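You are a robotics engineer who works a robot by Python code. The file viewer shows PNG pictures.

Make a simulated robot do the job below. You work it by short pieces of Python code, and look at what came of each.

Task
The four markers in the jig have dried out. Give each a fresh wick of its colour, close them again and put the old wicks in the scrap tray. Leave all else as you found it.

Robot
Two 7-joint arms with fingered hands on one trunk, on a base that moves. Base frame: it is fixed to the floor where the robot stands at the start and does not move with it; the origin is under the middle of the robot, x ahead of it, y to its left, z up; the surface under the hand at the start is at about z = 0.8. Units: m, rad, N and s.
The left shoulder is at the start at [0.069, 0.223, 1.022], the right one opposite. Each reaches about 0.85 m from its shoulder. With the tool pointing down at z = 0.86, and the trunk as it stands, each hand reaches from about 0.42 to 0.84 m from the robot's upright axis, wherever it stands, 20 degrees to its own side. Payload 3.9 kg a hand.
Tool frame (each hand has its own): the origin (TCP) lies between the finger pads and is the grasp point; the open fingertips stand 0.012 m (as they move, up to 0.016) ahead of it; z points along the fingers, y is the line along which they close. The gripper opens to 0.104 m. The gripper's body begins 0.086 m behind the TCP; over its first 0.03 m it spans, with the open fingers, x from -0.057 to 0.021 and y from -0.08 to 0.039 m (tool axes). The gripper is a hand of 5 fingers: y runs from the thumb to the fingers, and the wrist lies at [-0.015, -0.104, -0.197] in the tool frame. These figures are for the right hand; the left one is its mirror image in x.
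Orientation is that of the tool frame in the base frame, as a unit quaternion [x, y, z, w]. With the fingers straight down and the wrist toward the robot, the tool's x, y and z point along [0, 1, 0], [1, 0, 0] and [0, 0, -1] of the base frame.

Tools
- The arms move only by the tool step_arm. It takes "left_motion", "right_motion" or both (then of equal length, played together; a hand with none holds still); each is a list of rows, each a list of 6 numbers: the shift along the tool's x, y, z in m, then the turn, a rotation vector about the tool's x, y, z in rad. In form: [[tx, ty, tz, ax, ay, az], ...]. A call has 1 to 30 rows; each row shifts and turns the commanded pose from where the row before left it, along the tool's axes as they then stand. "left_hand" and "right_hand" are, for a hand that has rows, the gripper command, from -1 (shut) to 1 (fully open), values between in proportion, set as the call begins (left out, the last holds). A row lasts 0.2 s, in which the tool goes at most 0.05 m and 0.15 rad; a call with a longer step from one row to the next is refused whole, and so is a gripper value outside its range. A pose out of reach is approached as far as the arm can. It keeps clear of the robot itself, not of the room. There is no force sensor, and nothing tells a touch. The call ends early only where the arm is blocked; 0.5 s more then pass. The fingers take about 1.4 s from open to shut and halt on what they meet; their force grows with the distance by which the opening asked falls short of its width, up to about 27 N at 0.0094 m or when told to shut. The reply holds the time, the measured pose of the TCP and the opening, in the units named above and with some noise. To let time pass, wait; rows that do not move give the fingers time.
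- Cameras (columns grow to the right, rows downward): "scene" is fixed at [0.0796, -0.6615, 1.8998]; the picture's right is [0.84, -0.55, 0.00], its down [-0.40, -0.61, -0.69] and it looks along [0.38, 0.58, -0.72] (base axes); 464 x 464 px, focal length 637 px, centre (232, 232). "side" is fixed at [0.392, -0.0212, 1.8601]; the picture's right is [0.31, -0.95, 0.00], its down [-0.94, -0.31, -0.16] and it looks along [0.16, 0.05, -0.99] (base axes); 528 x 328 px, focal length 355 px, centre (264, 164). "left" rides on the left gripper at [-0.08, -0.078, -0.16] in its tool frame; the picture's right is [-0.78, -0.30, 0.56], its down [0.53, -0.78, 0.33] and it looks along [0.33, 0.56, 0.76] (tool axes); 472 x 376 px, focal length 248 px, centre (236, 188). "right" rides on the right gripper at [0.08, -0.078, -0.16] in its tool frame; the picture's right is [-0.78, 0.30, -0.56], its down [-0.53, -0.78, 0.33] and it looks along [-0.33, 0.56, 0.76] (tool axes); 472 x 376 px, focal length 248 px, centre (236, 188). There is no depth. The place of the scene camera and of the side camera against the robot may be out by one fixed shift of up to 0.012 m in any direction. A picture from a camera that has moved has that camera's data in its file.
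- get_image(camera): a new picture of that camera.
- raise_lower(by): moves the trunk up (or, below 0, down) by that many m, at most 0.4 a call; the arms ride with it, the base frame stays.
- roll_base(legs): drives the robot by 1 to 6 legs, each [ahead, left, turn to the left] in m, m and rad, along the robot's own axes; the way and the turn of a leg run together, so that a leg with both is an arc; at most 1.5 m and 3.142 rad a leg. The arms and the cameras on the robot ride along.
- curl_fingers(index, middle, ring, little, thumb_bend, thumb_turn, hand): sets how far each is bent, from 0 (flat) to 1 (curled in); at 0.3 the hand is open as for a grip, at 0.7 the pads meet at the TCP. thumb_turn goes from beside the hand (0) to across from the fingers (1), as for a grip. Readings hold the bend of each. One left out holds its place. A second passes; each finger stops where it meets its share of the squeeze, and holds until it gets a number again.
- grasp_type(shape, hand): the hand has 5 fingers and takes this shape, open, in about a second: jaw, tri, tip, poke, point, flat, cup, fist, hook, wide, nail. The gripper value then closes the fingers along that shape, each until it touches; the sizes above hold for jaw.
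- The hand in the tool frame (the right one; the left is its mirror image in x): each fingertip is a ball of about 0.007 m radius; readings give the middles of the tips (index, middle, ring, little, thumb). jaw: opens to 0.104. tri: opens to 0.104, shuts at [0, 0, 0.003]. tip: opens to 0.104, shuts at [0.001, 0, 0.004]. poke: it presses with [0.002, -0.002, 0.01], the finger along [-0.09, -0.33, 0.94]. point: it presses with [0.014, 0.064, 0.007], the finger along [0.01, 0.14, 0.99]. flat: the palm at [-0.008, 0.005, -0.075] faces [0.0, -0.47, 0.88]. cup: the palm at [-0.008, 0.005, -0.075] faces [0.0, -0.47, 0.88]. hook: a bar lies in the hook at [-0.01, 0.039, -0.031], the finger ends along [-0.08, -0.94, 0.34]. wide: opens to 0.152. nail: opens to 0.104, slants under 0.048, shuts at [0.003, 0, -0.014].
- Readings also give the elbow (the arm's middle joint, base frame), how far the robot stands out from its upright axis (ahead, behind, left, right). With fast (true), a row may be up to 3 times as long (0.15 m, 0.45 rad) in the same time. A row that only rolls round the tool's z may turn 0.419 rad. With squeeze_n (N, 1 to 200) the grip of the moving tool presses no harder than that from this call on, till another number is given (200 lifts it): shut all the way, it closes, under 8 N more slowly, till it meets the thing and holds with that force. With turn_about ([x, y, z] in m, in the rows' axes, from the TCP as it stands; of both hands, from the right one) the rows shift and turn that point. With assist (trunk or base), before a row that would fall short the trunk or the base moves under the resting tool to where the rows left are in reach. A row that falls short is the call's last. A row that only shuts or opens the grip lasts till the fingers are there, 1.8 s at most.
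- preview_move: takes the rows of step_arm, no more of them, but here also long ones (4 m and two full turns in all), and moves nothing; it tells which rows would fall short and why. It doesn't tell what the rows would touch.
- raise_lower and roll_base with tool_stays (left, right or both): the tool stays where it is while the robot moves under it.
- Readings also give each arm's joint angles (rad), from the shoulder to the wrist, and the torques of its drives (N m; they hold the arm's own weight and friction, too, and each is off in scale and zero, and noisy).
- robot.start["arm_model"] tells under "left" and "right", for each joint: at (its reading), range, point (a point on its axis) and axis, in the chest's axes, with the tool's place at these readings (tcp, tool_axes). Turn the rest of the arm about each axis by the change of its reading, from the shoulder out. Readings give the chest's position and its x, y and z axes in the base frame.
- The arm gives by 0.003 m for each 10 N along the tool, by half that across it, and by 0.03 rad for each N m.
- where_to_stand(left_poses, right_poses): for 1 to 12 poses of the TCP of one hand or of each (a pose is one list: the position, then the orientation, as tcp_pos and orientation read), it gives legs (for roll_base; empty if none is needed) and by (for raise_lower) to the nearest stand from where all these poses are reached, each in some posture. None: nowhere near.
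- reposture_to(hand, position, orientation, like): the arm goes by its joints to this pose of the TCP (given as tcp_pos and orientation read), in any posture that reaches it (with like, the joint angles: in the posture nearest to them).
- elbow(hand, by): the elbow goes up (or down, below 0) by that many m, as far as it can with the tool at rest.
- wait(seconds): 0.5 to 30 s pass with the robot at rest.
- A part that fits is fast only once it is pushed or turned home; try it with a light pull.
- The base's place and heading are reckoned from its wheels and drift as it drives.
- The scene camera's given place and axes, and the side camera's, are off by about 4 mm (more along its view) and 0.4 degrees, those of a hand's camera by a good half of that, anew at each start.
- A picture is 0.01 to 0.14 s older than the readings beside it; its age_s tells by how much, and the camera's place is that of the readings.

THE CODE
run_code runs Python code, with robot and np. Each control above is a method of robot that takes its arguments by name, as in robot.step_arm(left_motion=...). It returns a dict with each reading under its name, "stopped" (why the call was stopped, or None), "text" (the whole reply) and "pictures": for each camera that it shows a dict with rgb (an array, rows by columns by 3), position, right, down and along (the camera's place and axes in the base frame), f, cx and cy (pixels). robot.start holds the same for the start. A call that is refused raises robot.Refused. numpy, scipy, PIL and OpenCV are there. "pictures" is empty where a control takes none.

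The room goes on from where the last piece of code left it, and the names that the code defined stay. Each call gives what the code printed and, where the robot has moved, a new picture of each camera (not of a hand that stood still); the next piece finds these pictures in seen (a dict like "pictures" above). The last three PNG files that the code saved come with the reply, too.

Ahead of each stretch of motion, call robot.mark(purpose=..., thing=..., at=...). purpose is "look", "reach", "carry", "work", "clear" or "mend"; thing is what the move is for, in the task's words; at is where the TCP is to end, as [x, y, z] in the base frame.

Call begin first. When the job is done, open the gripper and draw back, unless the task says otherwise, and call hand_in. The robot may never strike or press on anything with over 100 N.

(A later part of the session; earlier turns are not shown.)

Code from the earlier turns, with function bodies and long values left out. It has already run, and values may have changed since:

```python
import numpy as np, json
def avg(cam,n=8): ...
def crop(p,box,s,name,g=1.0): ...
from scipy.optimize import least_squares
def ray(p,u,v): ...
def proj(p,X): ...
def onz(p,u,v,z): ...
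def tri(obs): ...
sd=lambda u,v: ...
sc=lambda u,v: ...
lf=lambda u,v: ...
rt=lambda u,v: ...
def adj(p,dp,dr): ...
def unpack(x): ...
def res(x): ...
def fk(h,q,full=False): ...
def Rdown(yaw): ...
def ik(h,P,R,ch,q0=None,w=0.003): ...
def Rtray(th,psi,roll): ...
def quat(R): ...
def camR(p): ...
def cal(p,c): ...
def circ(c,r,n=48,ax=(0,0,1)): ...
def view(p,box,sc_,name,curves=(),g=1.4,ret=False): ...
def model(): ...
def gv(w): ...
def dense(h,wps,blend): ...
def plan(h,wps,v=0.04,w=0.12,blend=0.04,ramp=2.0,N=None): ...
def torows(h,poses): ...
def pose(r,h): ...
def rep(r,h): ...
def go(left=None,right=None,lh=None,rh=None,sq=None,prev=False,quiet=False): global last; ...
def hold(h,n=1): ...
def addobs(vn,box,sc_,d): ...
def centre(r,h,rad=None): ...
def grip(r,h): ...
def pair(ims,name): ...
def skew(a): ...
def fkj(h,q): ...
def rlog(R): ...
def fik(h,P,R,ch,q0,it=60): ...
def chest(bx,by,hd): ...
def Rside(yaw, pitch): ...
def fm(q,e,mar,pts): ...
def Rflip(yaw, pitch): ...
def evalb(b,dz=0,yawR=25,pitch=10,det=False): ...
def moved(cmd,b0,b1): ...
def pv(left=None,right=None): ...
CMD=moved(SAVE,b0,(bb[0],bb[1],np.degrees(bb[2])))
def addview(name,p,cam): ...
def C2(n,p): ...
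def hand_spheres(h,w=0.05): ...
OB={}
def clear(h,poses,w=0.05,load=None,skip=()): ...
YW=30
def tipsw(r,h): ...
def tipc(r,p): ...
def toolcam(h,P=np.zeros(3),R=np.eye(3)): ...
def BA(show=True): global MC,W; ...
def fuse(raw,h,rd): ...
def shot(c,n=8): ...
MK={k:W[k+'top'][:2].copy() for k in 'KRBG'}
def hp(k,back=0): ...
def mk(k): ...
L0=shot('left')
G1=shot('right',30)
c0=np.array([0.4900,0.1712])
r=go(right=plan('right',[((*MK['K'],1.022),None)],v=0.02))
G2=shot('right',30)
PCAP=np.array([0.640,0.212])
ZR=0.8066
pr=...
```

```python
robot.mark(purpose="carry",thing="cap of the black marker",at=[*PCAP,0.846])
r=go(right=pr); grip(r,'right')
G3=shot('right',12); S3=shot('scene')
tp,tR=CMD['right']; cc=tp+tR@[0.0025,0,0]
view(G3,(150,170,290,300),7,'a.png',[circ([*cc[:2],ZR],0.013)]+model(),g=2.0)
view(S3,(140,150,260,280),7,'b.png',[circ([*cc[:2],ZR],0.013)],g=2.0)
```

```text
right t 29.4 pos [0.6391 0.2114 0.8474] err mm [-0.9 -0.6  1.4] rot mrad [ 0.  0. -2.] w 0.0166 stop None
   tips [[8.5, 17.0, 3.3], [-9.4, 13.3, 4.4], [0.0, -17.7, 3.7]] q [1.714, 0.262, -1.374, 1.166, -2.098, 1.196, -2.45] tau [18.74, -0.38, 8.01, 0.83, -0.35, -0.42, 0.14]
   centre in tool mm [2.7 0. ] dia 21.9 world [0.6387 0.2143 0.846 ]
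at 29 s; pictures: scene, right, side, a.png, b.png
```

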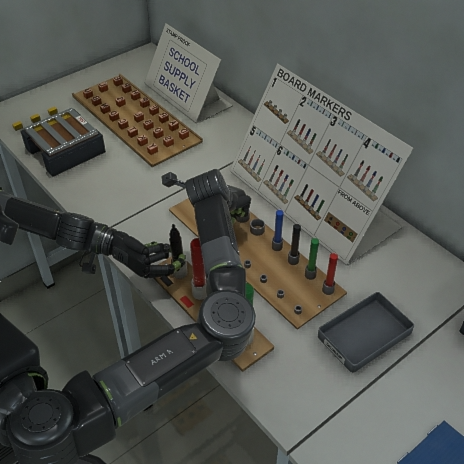

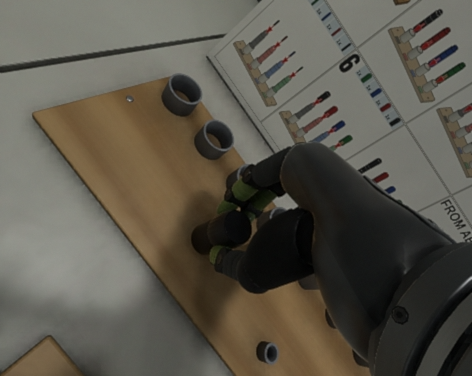

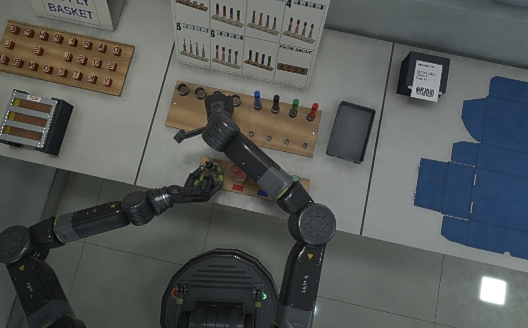

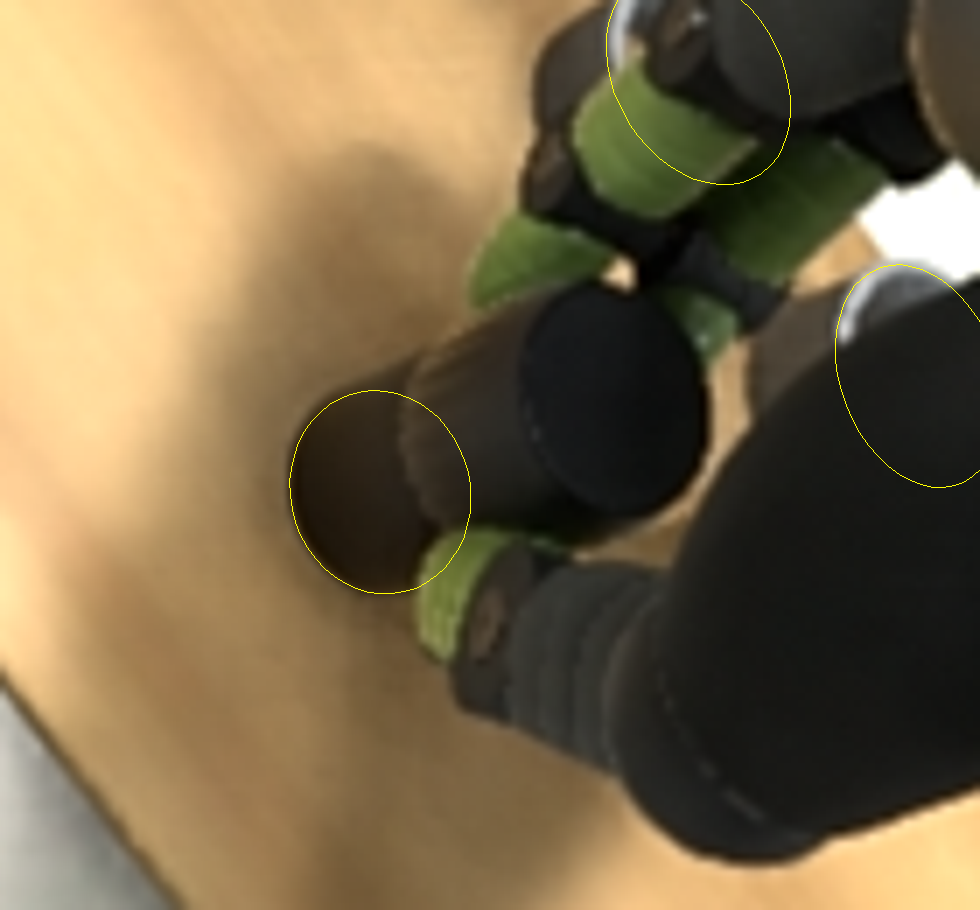

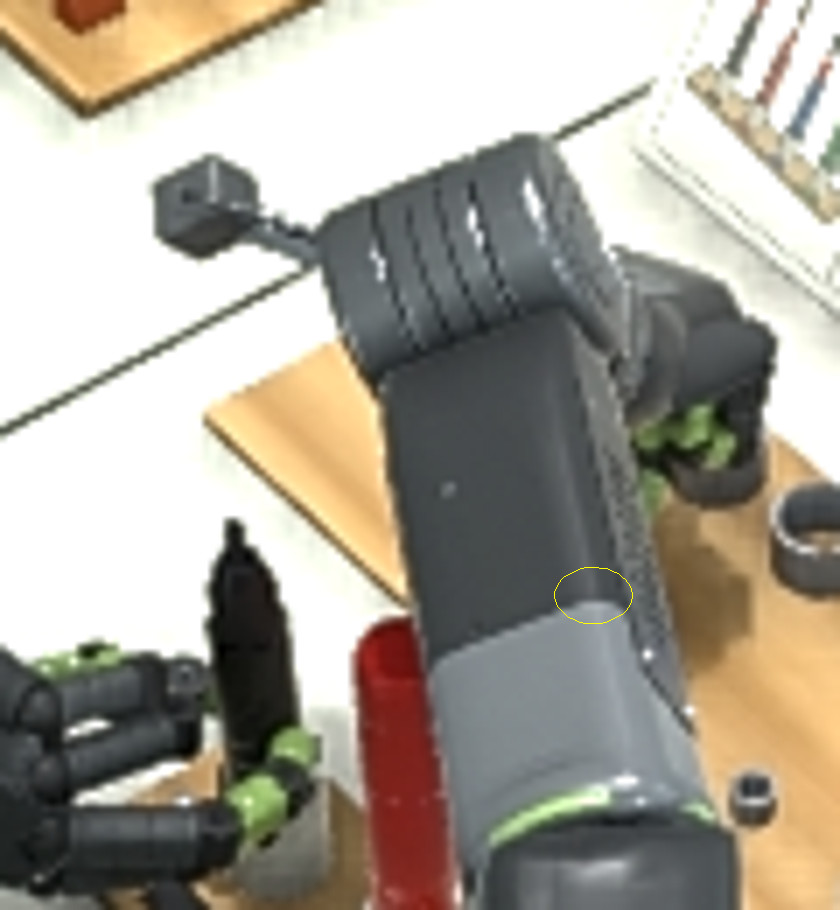

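```python
cK=np.array([0.4898,0.1705])
a=view(S3,(155,215,195,275),16,'',[],g=2.0,ret=True)
b_=view(S3,(155,215,195,275),16,'',[circ([*cK,z],rr) for z,rr in [(0.9165,0.012),(0.944,0.006),(0.962,0.002)]],g=2.0,ret=True)
pair([a,b_],'a.png')
D3=shot('side'); view(D3,(180,145,240,205),14,'b.png',[circ([*cK,0.9165],0.012)],g=2.0)
# little-finger knuckles of the left hand
print('PIP',tri([(S3,140+185/7,150+677/7),(G1,100+340/5,150+592/5),(G2,150+60/11,200+815/11)]))
```

```text
PIP (array([0.4593, 0.1667, 0.9148]), [array([-1.7,  1. ]), array([ 3.5, -0. ]), array([ 0.7, -2.2])])
at 29 s; pictures: a.png, b.png
```

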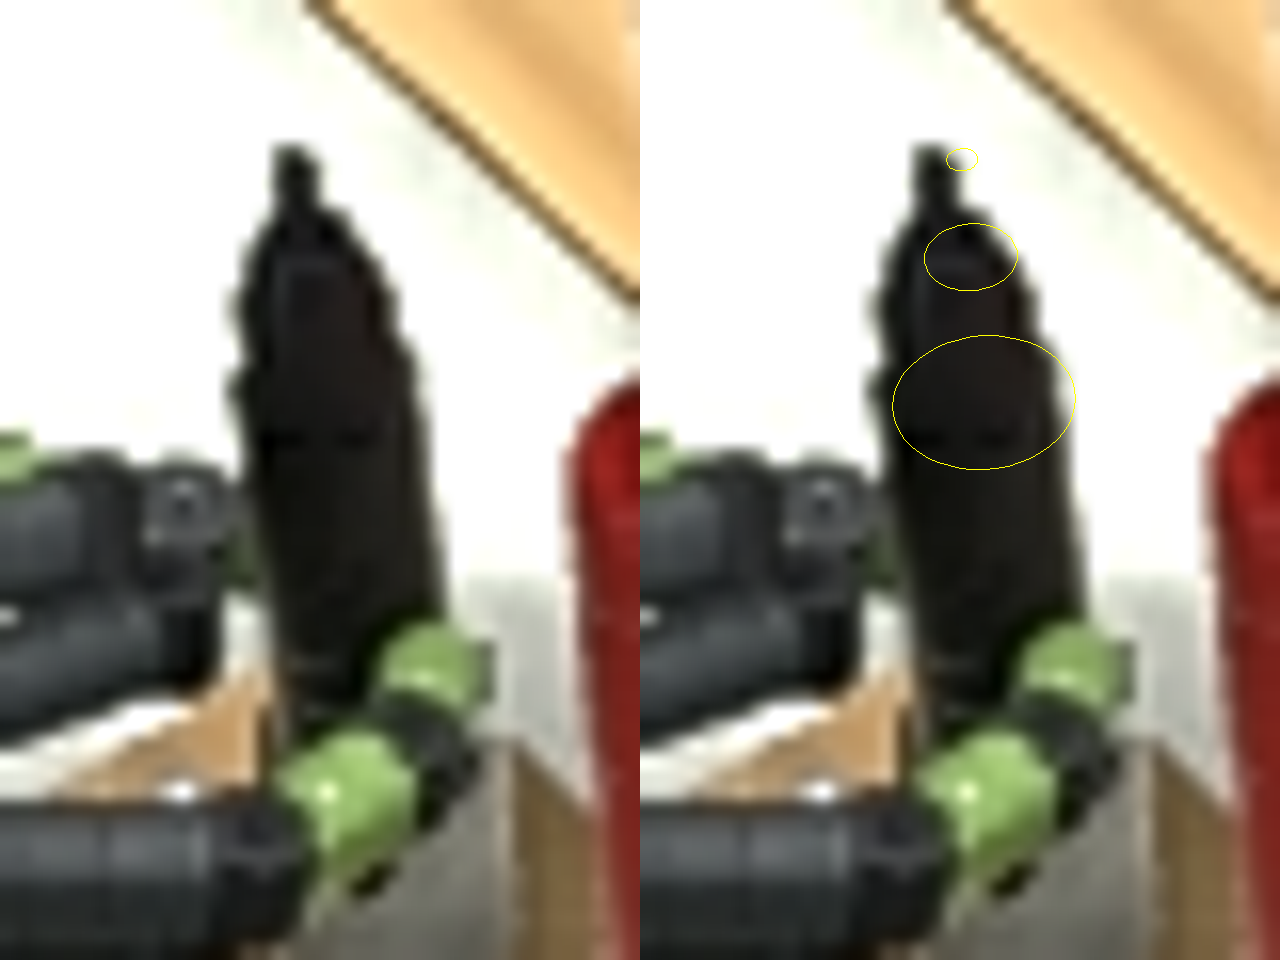

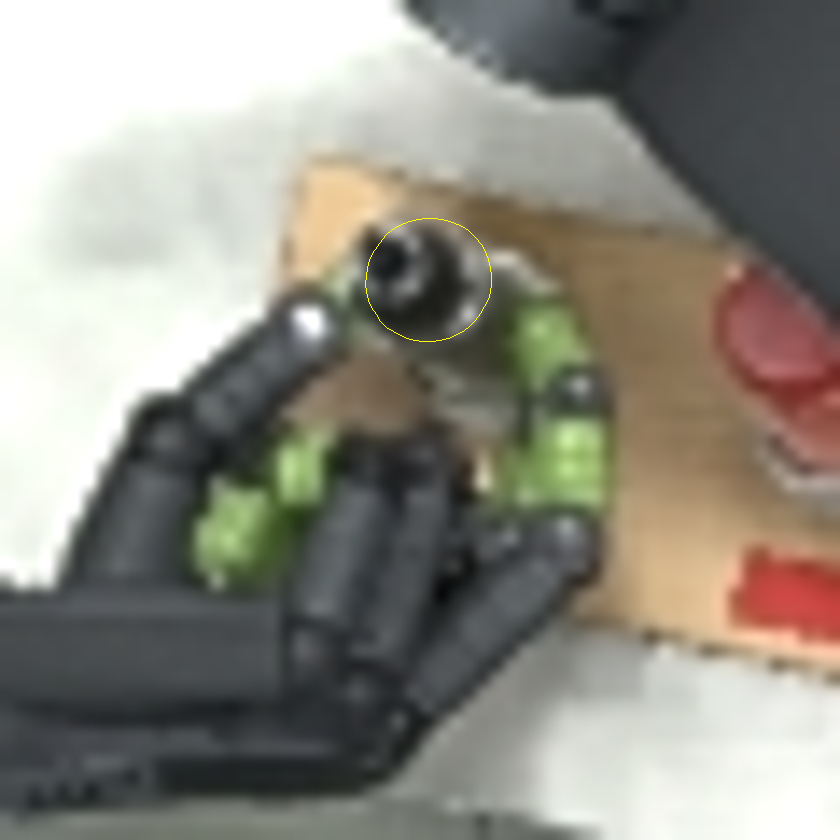

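```python
YC=56; AX=np.array([0.4887,0.1722]); OB['cap']=(0.6388,0.2142,0.0137,0.860)
PCAPZ=0.846
robot.mark(purpose="reach",thing="cone of the black marker",at=[*AX,0.931])
pr=hold('right')+plan('right',[((*PCAP,0.99),Rdown(YW+5)),((*AX,1.01),Rdown(YC)),((*AX,0.931),None)],blend=[0.075,0.035])
clear('right',pr,0.042); go(right=pr,prev=True)
```

```text
right 12 rows; nearest: [('mK', 3, 'row', 11, 's', 39), ('cap', 7, 'row', 0, 's', 20), ('L3', 21, 'row', 0, 's', 10), ('mR', 26, 'row', 11, 's', 27)]
12 rows: every row is in reach
right fingertips at the last pose, as now bent (base frame): [[0.49, 0.191, 0.927], [0.504, 0.178, 0.927], [0.507, 0.155, 0.997], [0.516, 0.147, 1.001], [0.478, 0.157, 0.928]]
at 29 s; pictures: scene, side
```

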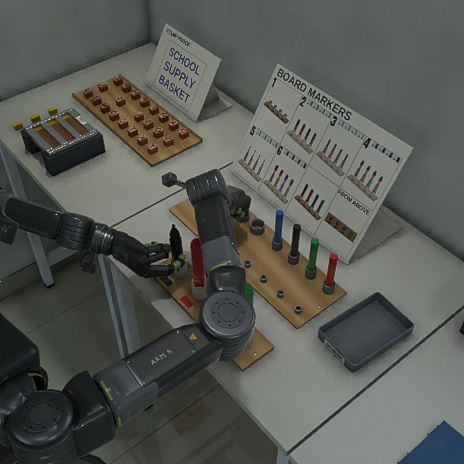

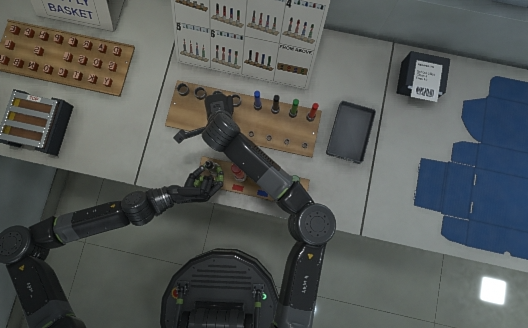

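```python
r=go(right=pr,rh=gv(0.042)); rep(r,'left')
G4=shot('right',16); S4=shot('scene')
view(G4,(140,160,300,310),6.5,'a.png',[circ([*AX,z],rr) for z,rr in [(0.9165,0.012),(0.948,0.0055),(0.963,0.002)]],g=2.2)
view(S4,(140,170,280,290),7,'b.png',[circ([0.6388,0.2142,z],0.013) for z in (ZR,0.86)],g=1.8)
```

```text
right t 33.4 pos [0.4878 0.1707 0.9308] err mm [-0.9 -1.5 -0.2] rot mrad [ 0.  0. -3.] w 0.0406 stop None
   tips [[9.2, 28.0, 3.6], [-9.2, 28.8, 4.0], [-0.1, -28.7, 2.6]] q [1.78, 0.522, -1.211, 1.784, -1.836, 1.367, -2.594] tau [15.44, 0.56, 8.0, 0.24, -0.21, -0.54, 0.12]
left t 33.4 pos [0.4888 0.1686 0.8714] err mm [ 1.5 -1.9  0.9] rot mrad [-8.  4.  4.] w 0.0151 stop None
   tips [[-5.5, 16.0, 4.3], [9.3, 15.3, 3.9], [2.2, -17.3, 2.9]] q [1.415, 0.764, -1.464, 2.039, 0.457, -0.176, -0.637] tau [12.72, 2.35, 7.04, 1.55, -0.2, 0.48, -0.14]
at 33 s; pictures: scene, right, side, a.png, b.png
```

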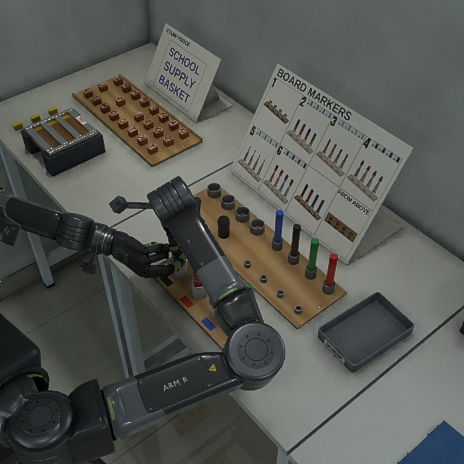

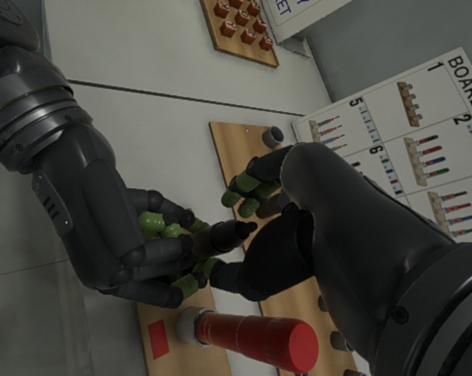

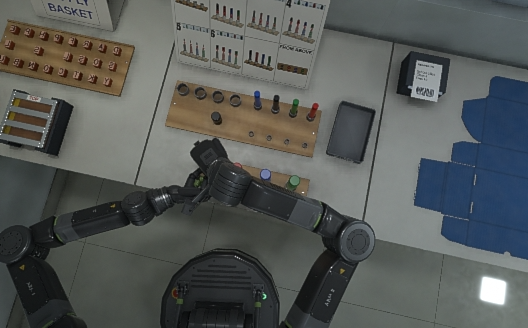

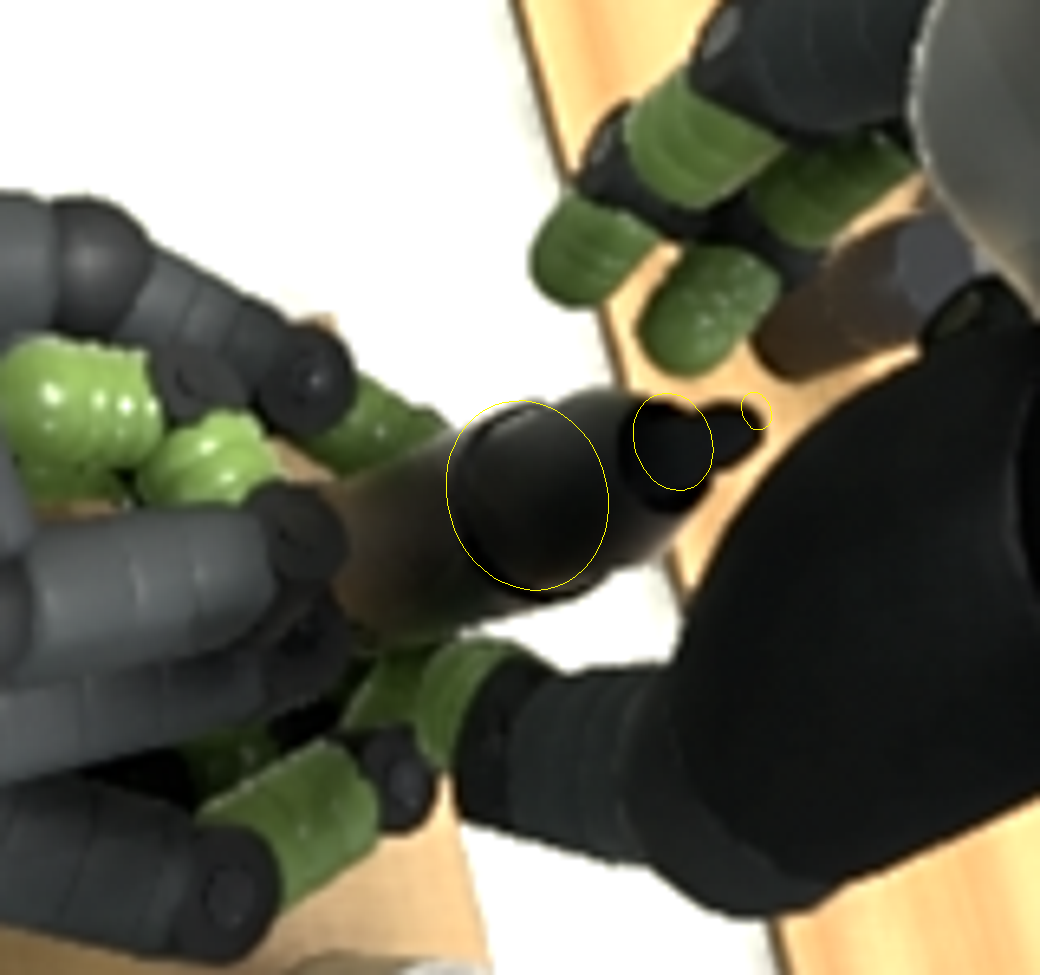

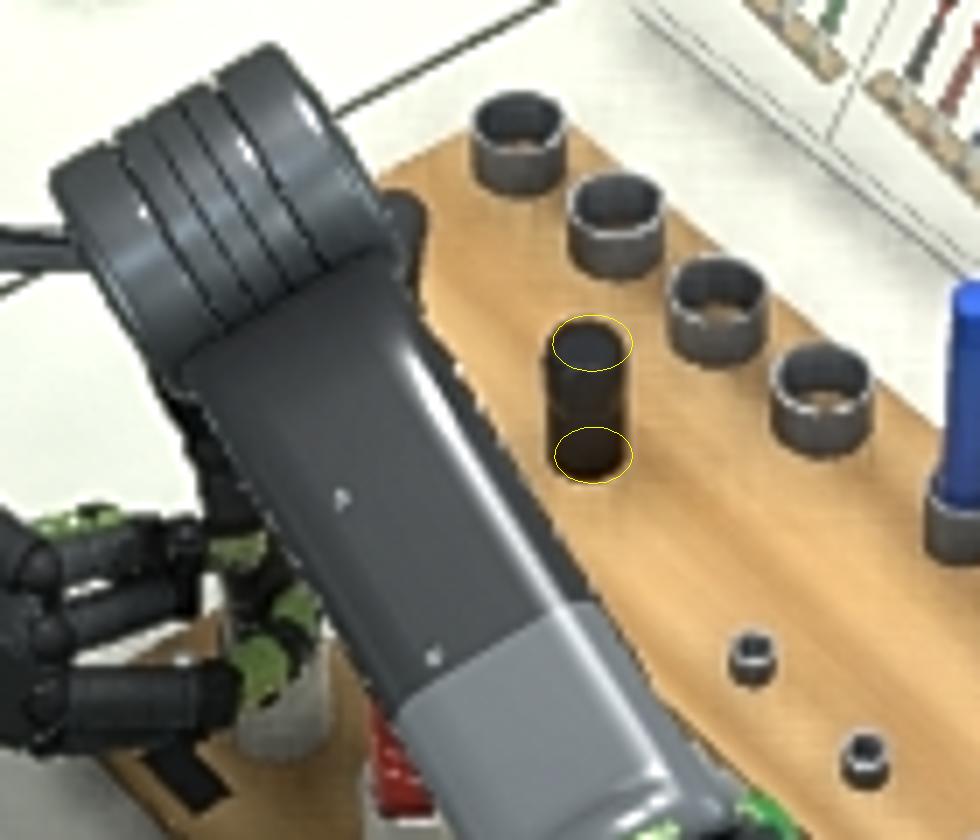

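```python
r=go(right=hold('right'),rh=-1); grip(r,'right')
G5=shot('right',12)
robot.mark(purpose="work",thing="cone of the black marker",at=[*AX,0.949])
r=go(right=plan('right',[((*AX,0.949),None)],v=0.004,ramp=0)); grip(r,'right'); rep(r,'left')
G6=shot('right',20); L6=shot('left')
pair([view(q,(180,190,270,280),7,'',[],g=2.6,ret=True) for q in (G5,G6)],'a.png')
pair([view(q,(190,170,300,300),5,'',[],g=2.0,ret=True) for q in (L0,L6)],'b.png')
```

```text
right t 34.9 pos [0.4875 0.1707 0.931 ] err mm [-1.2 -1.5  0. ] rot mrad [ 0.  0. -3.] w 0.0123 stop None
   tips [[8.0, 9.0, 4.3], [-9.7, 12.3, 4.0], [0.2, -18.7, 3.4]] q [1.782, 0.522, -1.211, 1.785, -1.838, 1.367, -2.592] tau [14.37, -0.52, 8.61, 0.46, -0.2, -0.72, 0.12]
   centre in tool mm [-3.3 -2.8] dia 18.7 world [0.4899 0.168  0.931 ]
right t 36.5 pos [0.4881 0.1717 0.9496] err mm [-0.6 -0.5  0.6] rot mrad [ 0.  0. -3.] w 0.0097 stop None
   tips [[9.5, 6.7, 2.6], [-10.6, 13.4, 4.0], [3.0, -14.2, 2.2]] q [1.812, 0.511, -1.196, 1.763, -1.808, 1.393, -2.601] tau [15.07, -0.09, 8.45, -0.65, -0.28, -0.61, 0.13]
   centre in tool mm [-4.1 -0.5] dia 16.8 world [0.4918 0.1695 0.949 ]
left t 36.5 pos [0.4904 0.1694 0.8694] err mm [ 3.1 -1.1 -1.1] rot mrad [-6.  5.  5.] w 0.0151 stop None
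   tips [[-8.0, 16.1, 4.7], [11.5, 15.3, 3.3], [0.0, -16.2, 3.4]] q [1.417, 0.764, -1.464, 2.039, 0.457, -0.178, -0.637] tau [13.56, 2.22, 6.78, 2.03, -0.12, 0.6, -0.1]
at 36 s; pictures: scene, right, side, a.png, b.png
```

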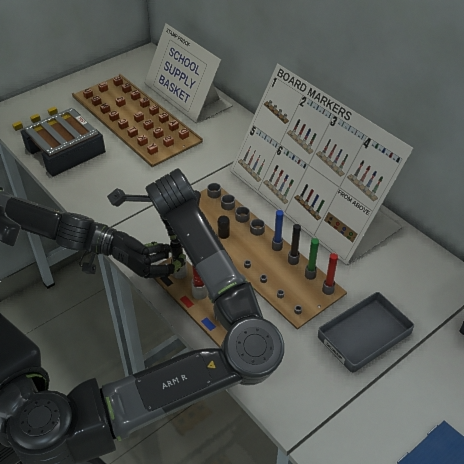

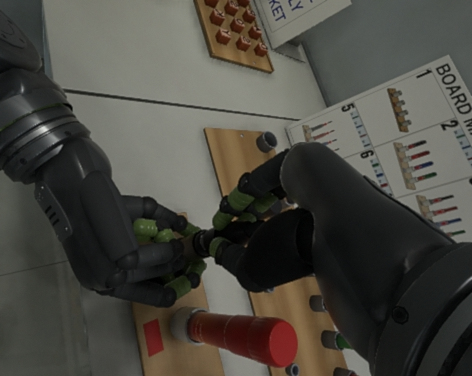

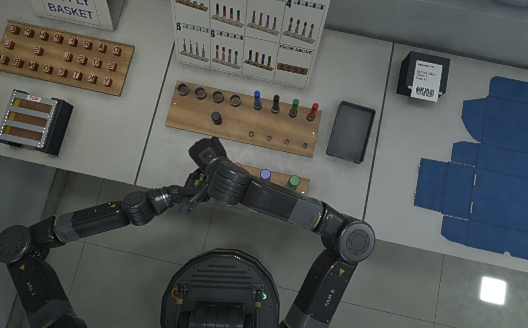

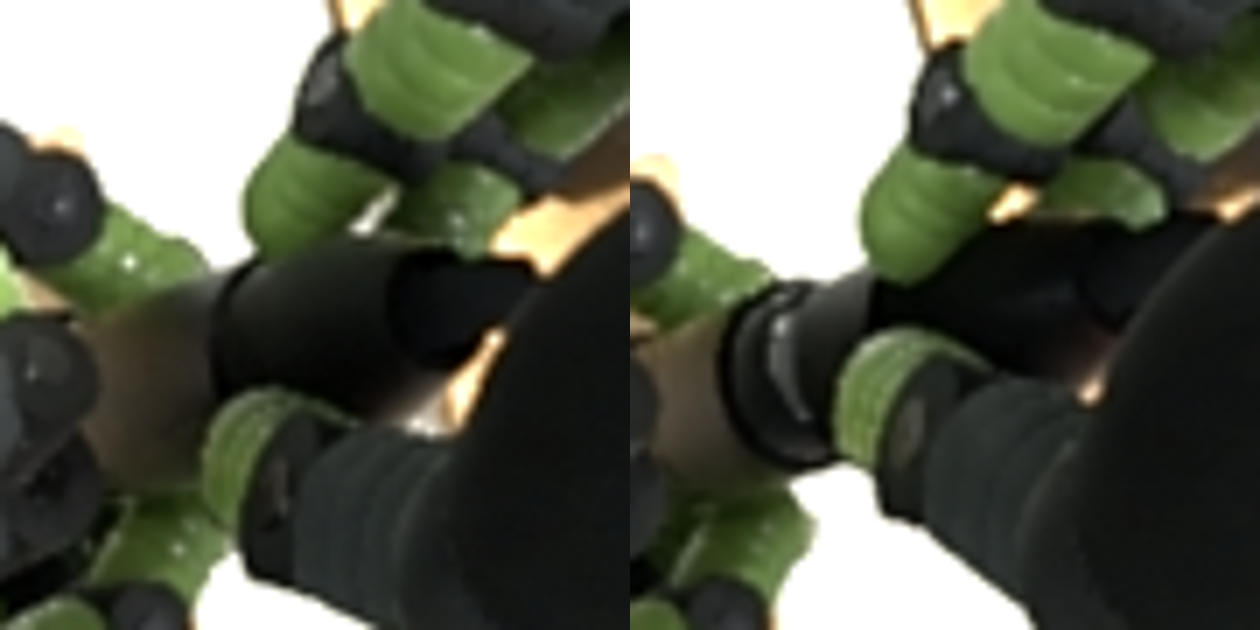

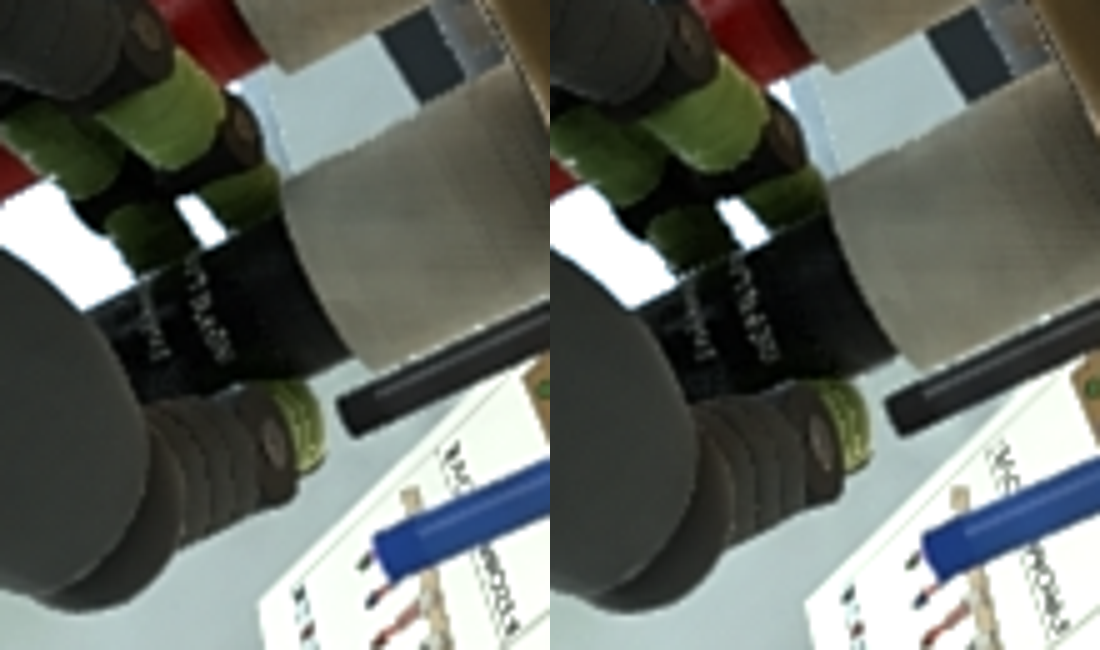

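```python
G6=shot('right',40)
def gam(p,gm=0.55): q=dict(p); q['rgb']=255*(np.clip(p['rgb'],0,255)/255)**gm; return q
view(gam(G6),(185,200,275,275),13,'a.png',[],g=1.5)
view(gam(G5),(185,200,275,275),13,'b.png',[],g=1.5)
S6=shot('scene'); view(gam(S6),(150,215,200,280),14,'c.png',[],g=1.3)
```

```text
at 36 s; pictures: a.png, b.png, c.png
```

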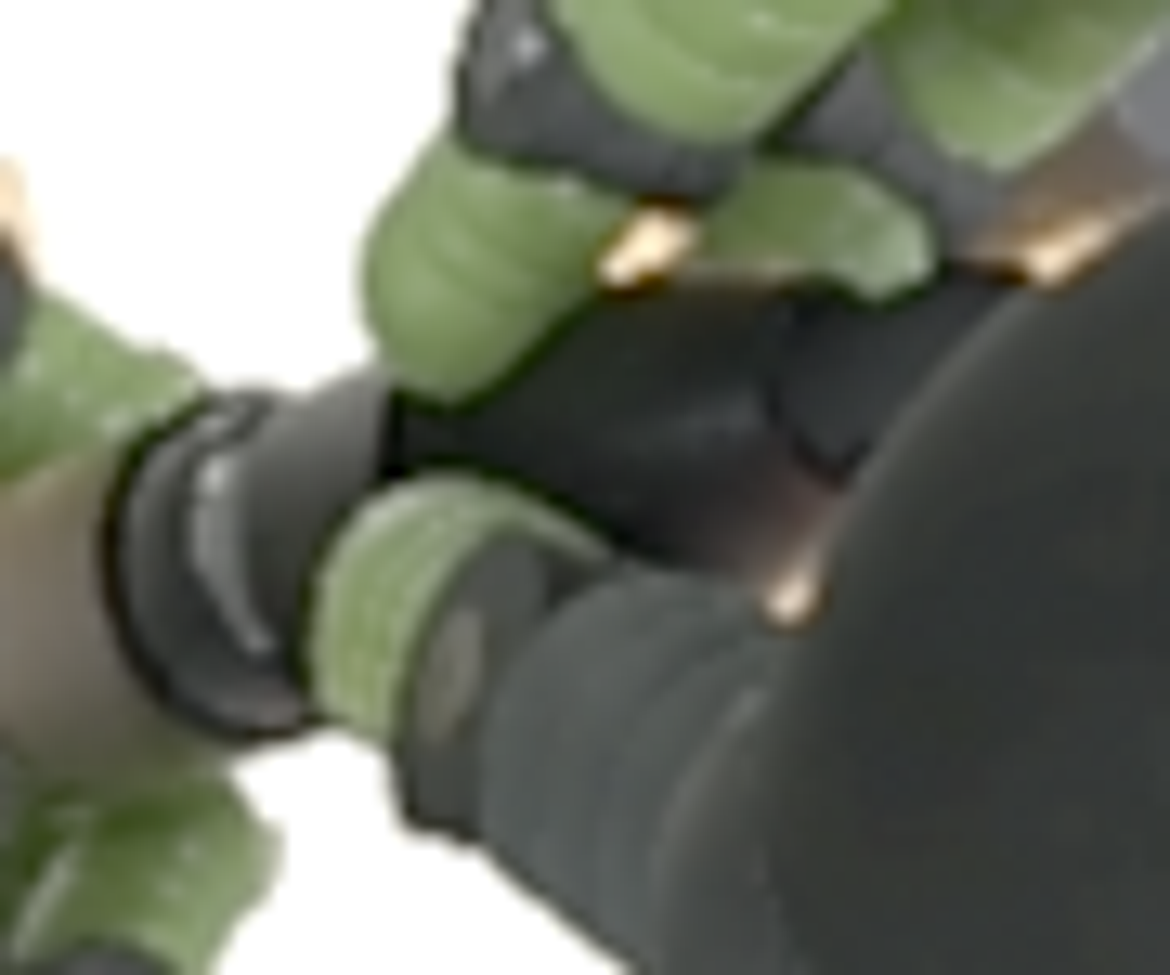

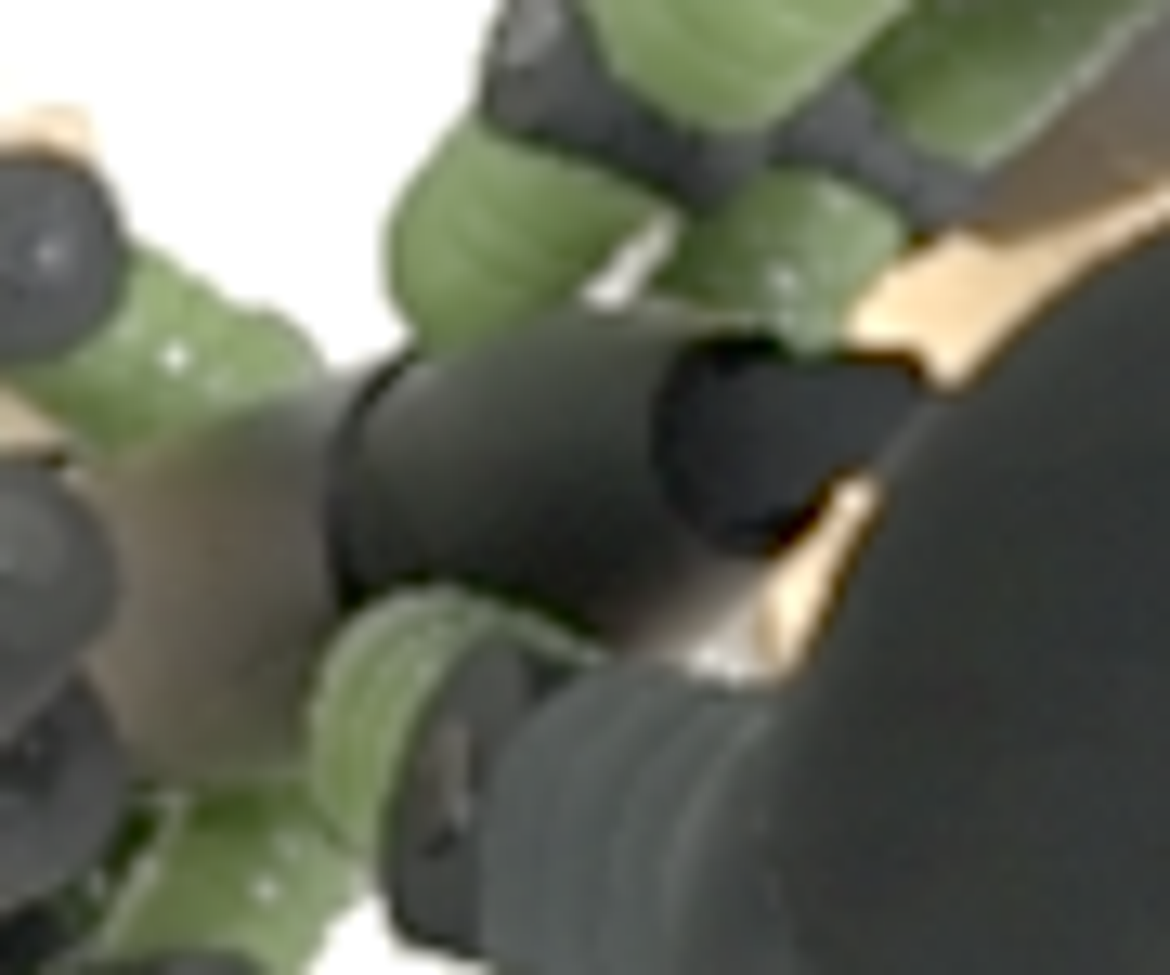

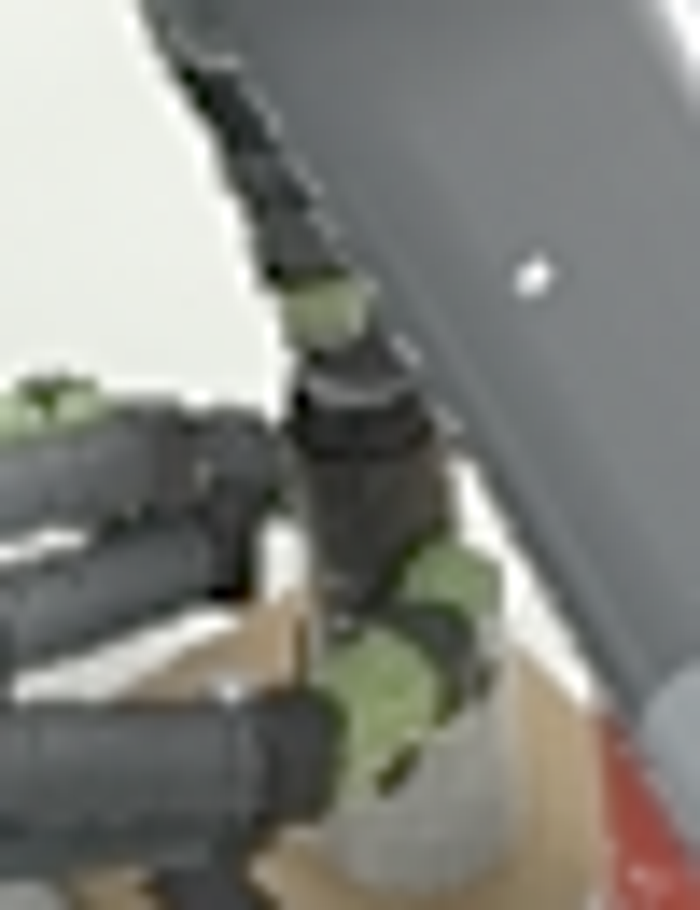

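```python
robot.mark(purpose="carry",thing="cone of the black marker",at=[0.648,0.158,0.83])
r=go(right=plan('right',[((*AX,0.985),None)],v=0.018),sq=10); grip(r,'right')
G7=shot('right',40); S7=shot('scene')
view(gam(G7),(165,200,275,285),11,'a.png',[],g=1.5)
view(gam(S7),(150,205,200,280),12,'c.png',[],g=1.3)
```

```text
right t 37.8 pos [0.4889 0.1709 0.985 ] err mm [ 0.2 -1.3  0. ] rot mrad [ 0.  0. -3.] w 0.0123 stop None
   tips [[9.3, 6.9, 3.5], [-8.8, 12.4, 4.1], [1.1, -17.5, 2.9]] q [1.878, 0.485, -1.164, 1.705, -1.751, 1.445, -2.625] tau [14.84, -1.12, 7.93, -0.46, -0.32, -0.59, 0.13]
   centre in tool mm [-3.4 -2.4] dia 17.5 world [0.4902 0.1683 0.985 ]
at 38 s; pictures: scene, right, side, a.png, c.png
```

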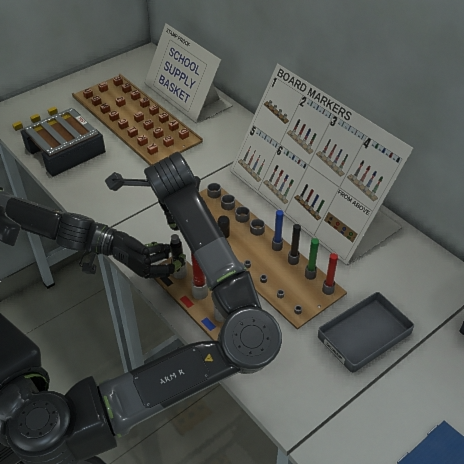

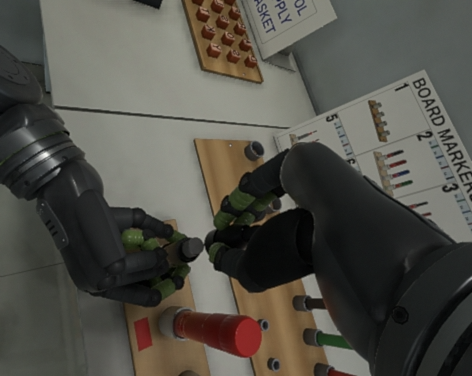

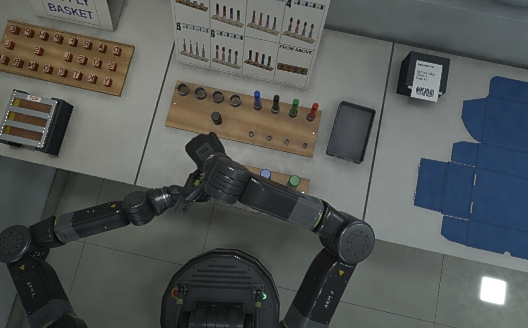

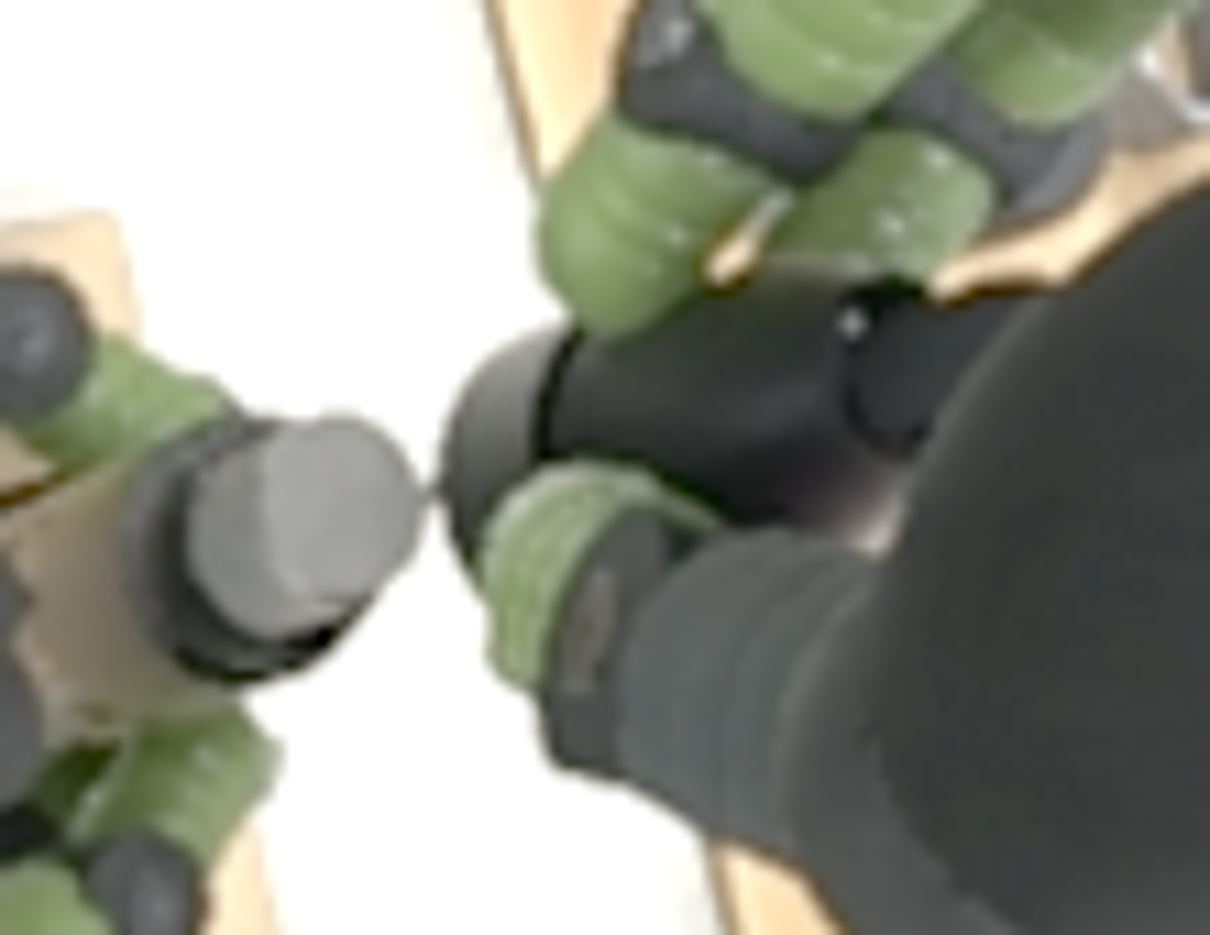

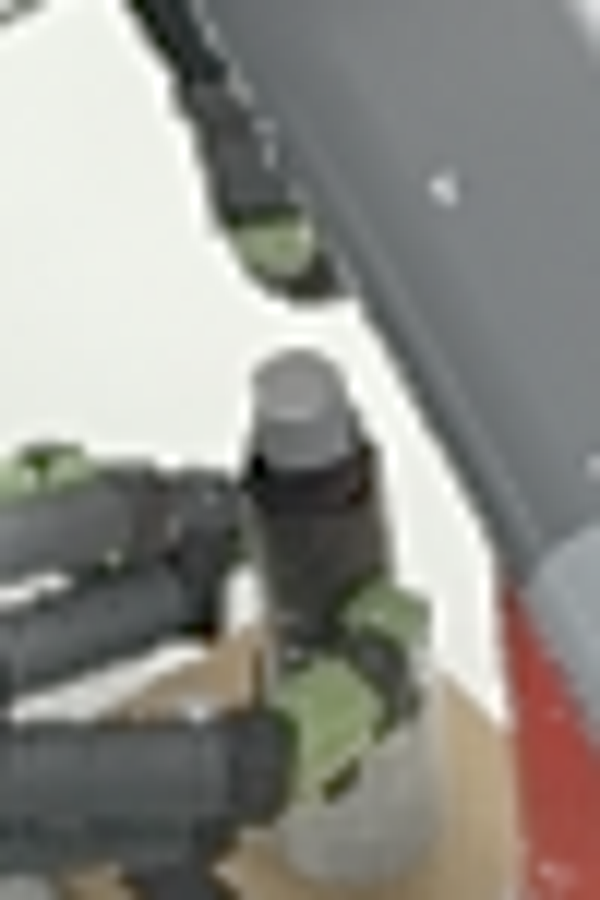

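```python
def pts(box,sc_,L): return np.array(L,float)/sc_+box
def cdist(p,c,rr,ax,uv):
    P=proj(p,circ(c,rr,180,ax)); d=np.linalg.norm(P[None]-uv[:,None],axis=2); i=d.argmin(1)
    t=P[(i+1)%180]-P[(i-1)%180]; t/=np.linalg.norm(t,axis=1)[:,None]; e=uv-P[i]; return e[:,0]*t[:,1]-e[:,1]*t[:,0]
# seated cone in the tool frame (TCP at z=0.931, rim at 0.9165)
T4=G4['tool']; T5=G5['tool']; T7=G7['tool']
rim4=pts((140,160),6.5,[(447,495),(458,445),(500,408),(470,570),(540,598),(590,585)])
top4=pts((140,160),6.5,[(622,450),(635,408),(660,395),(645,500),(675,512),(705,497)])
def f(x):
    c=np.array([x[0],x[1],0.0145]); return np.r_[cdist(T4,c,x[2],(0,0,1),rim4),cdist(T4,c-[0,0,x[3]],x[4],(0,0,1),top4)]
s4=least_squares(f,[0,0,0.012,0.031,0.006],x_scale=0.001); print(s4.x*1e3,s4.fun.round(2))
HT,RT=s4.x[3:5]
sp7=pts((165,200),11,[(440,480),(452,415),(485,365),(520,342),(450,525),(478,565)])
co7=pts((165,200),11,[(531,440),(538,385),(570,333)])
to7=pts((165,200),11,[(843,380),(850,330),(880,285),(860,425),(895,447)])
T=np.array(r['right_fingertips'])[[0,1,4]]
def cone_res(x):
    c=x[:3]; ax=np.array([x[3],x[4],-1.]); ax/=np.linalg.norm(ax)
    d=T-c; s_=d@ax; rad=np.linalg.norm(d-np.outer(s_,ax),axis=1)
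    return np.r_[cdist(T7,c-x[5]*ax,0.0098,ax,sp7)/0.3,cdist(T7,c,0.0108,ax,co7)/0.3,cdist(T7,c+HT*ax,RT,ax,to7)/0.3,(rad-0.0108-0.007+0.0015)/0.0008,(c[2]-0.0145)/0.003,(x[5]-0.01)/0.004]
s7=least_squares(cone_res,[-0.003,-0.002,0.0145,0,0,0.01],x_scale=[.001,.001,.001,.02,.02,.001]); print(s7.x*1e3,s7.fun.round(1))
x=s7.x; ax=np.array([x[3],x[4],-1.]); ax/=np.linalg.norm(ax)
view(gam(T7),(185,205,275,275),12,'a.png',[circ(x[:3]+s_*ax,rr,48,ax) for s_,rr in [(-x[5],0.0098),(0,0.0108),(0.016,0.0108),(HT,RT),(0.046,0.002)]],g=1.5)
c=np.array([*s4.x[:2],0.0145]); view(gam(T4),(185,205,275,275),12,'b.png',[circ(c-[0,0,s_],rr) for s_,rr in [(0,s4.x[2]),(0,0.0108),(0.016,0.0108),(HT,RT),(0.046,0.002)]],g=1.5)
```

```text
[-1.1525  0.6168 12.5719 29.8007  6.601 ] [-0.1  -0.   -0.04  0.5  -0.69  0.39 -0.1  -0.1   0.11  0.12  0.04 -0.09]
[ -2.5797  -2.2718  11.3233 -84.7441  30.6536  13.6802] [-0.4  0.9  0.3 -1.6 -0.8  0.1 -0.4 -0.1  1.  -1.6  0.3  1.  -1.3  3.  -1.2 -1.  -0.3 -1.1  0.9]
at 38 s; pictures: a.png, b.png
```

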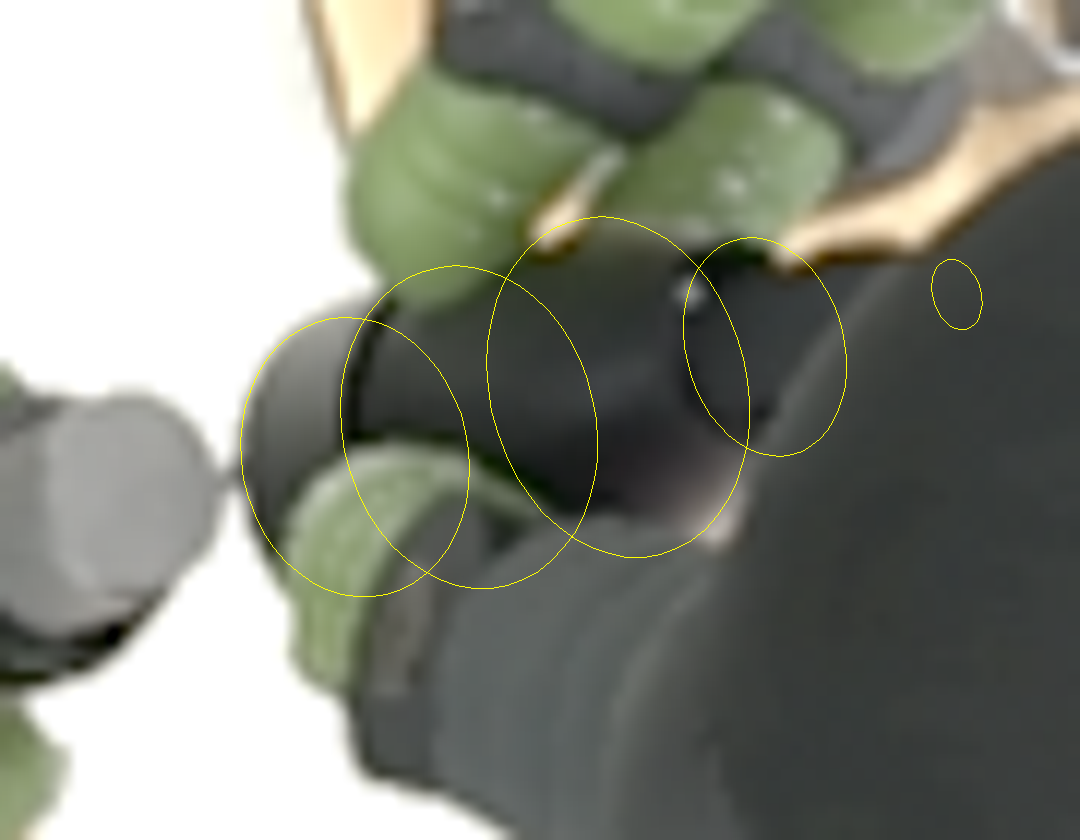

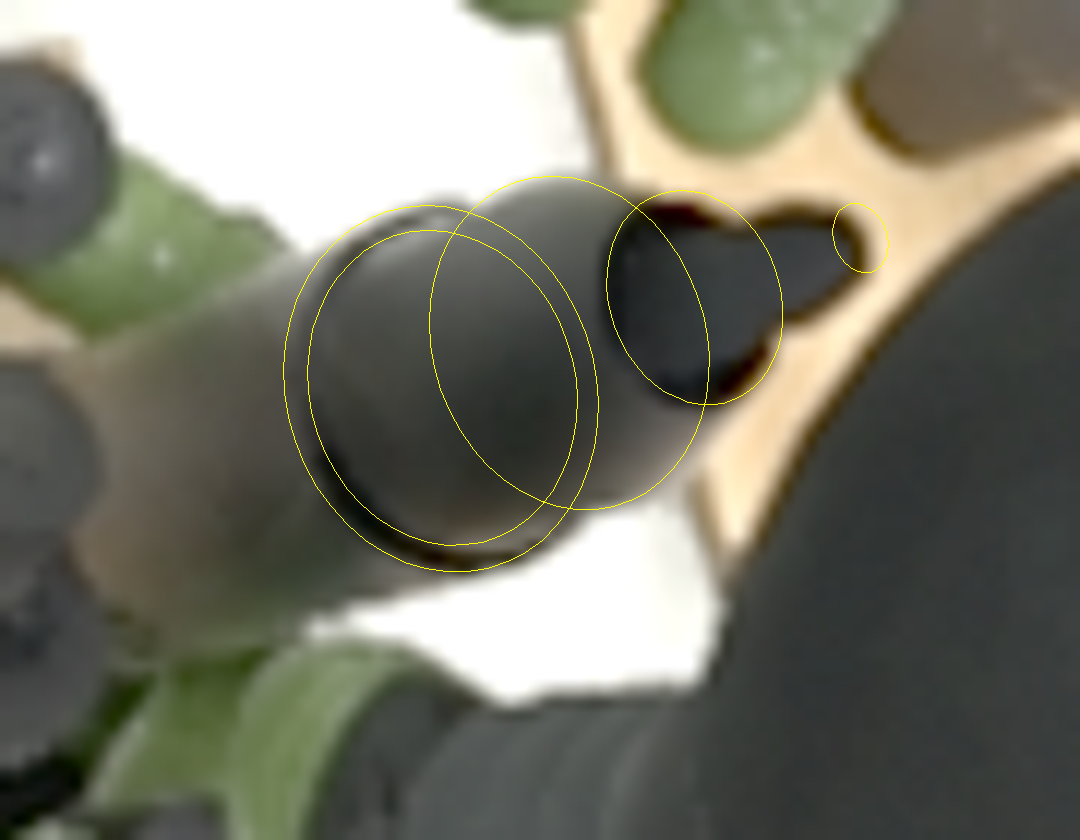

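```python
print('wick top',tri([(G7,165+342/11,200+510/11),(S7,150+298/12,205+386/12)]))
cb=np.array([0.4892,0.1705])
cv=[circ([*cb,z],rr) for z,rr in [(0.9165,0.0122),(0.9045,0.0122)]]
view(gam(G7,0.7),(165,215,225,275),16,'a.png',cv,g=1.9)
pair([view(gam(S7,0.7),(160,222,195,275),16,'',c_,g=1.9,ret=True) for c_ in ([],cv)],'b.png')
view(G3,(215,0,472,190),5,'c.png',[],g=2.0)
```

```text
wick top (array([0.487 , 0.1712, 0.9269]), [array([-0.2,  0. ]), array([ 0. , -0.1])])
at 38 s; pictures: a.png, b.png, c.png
```

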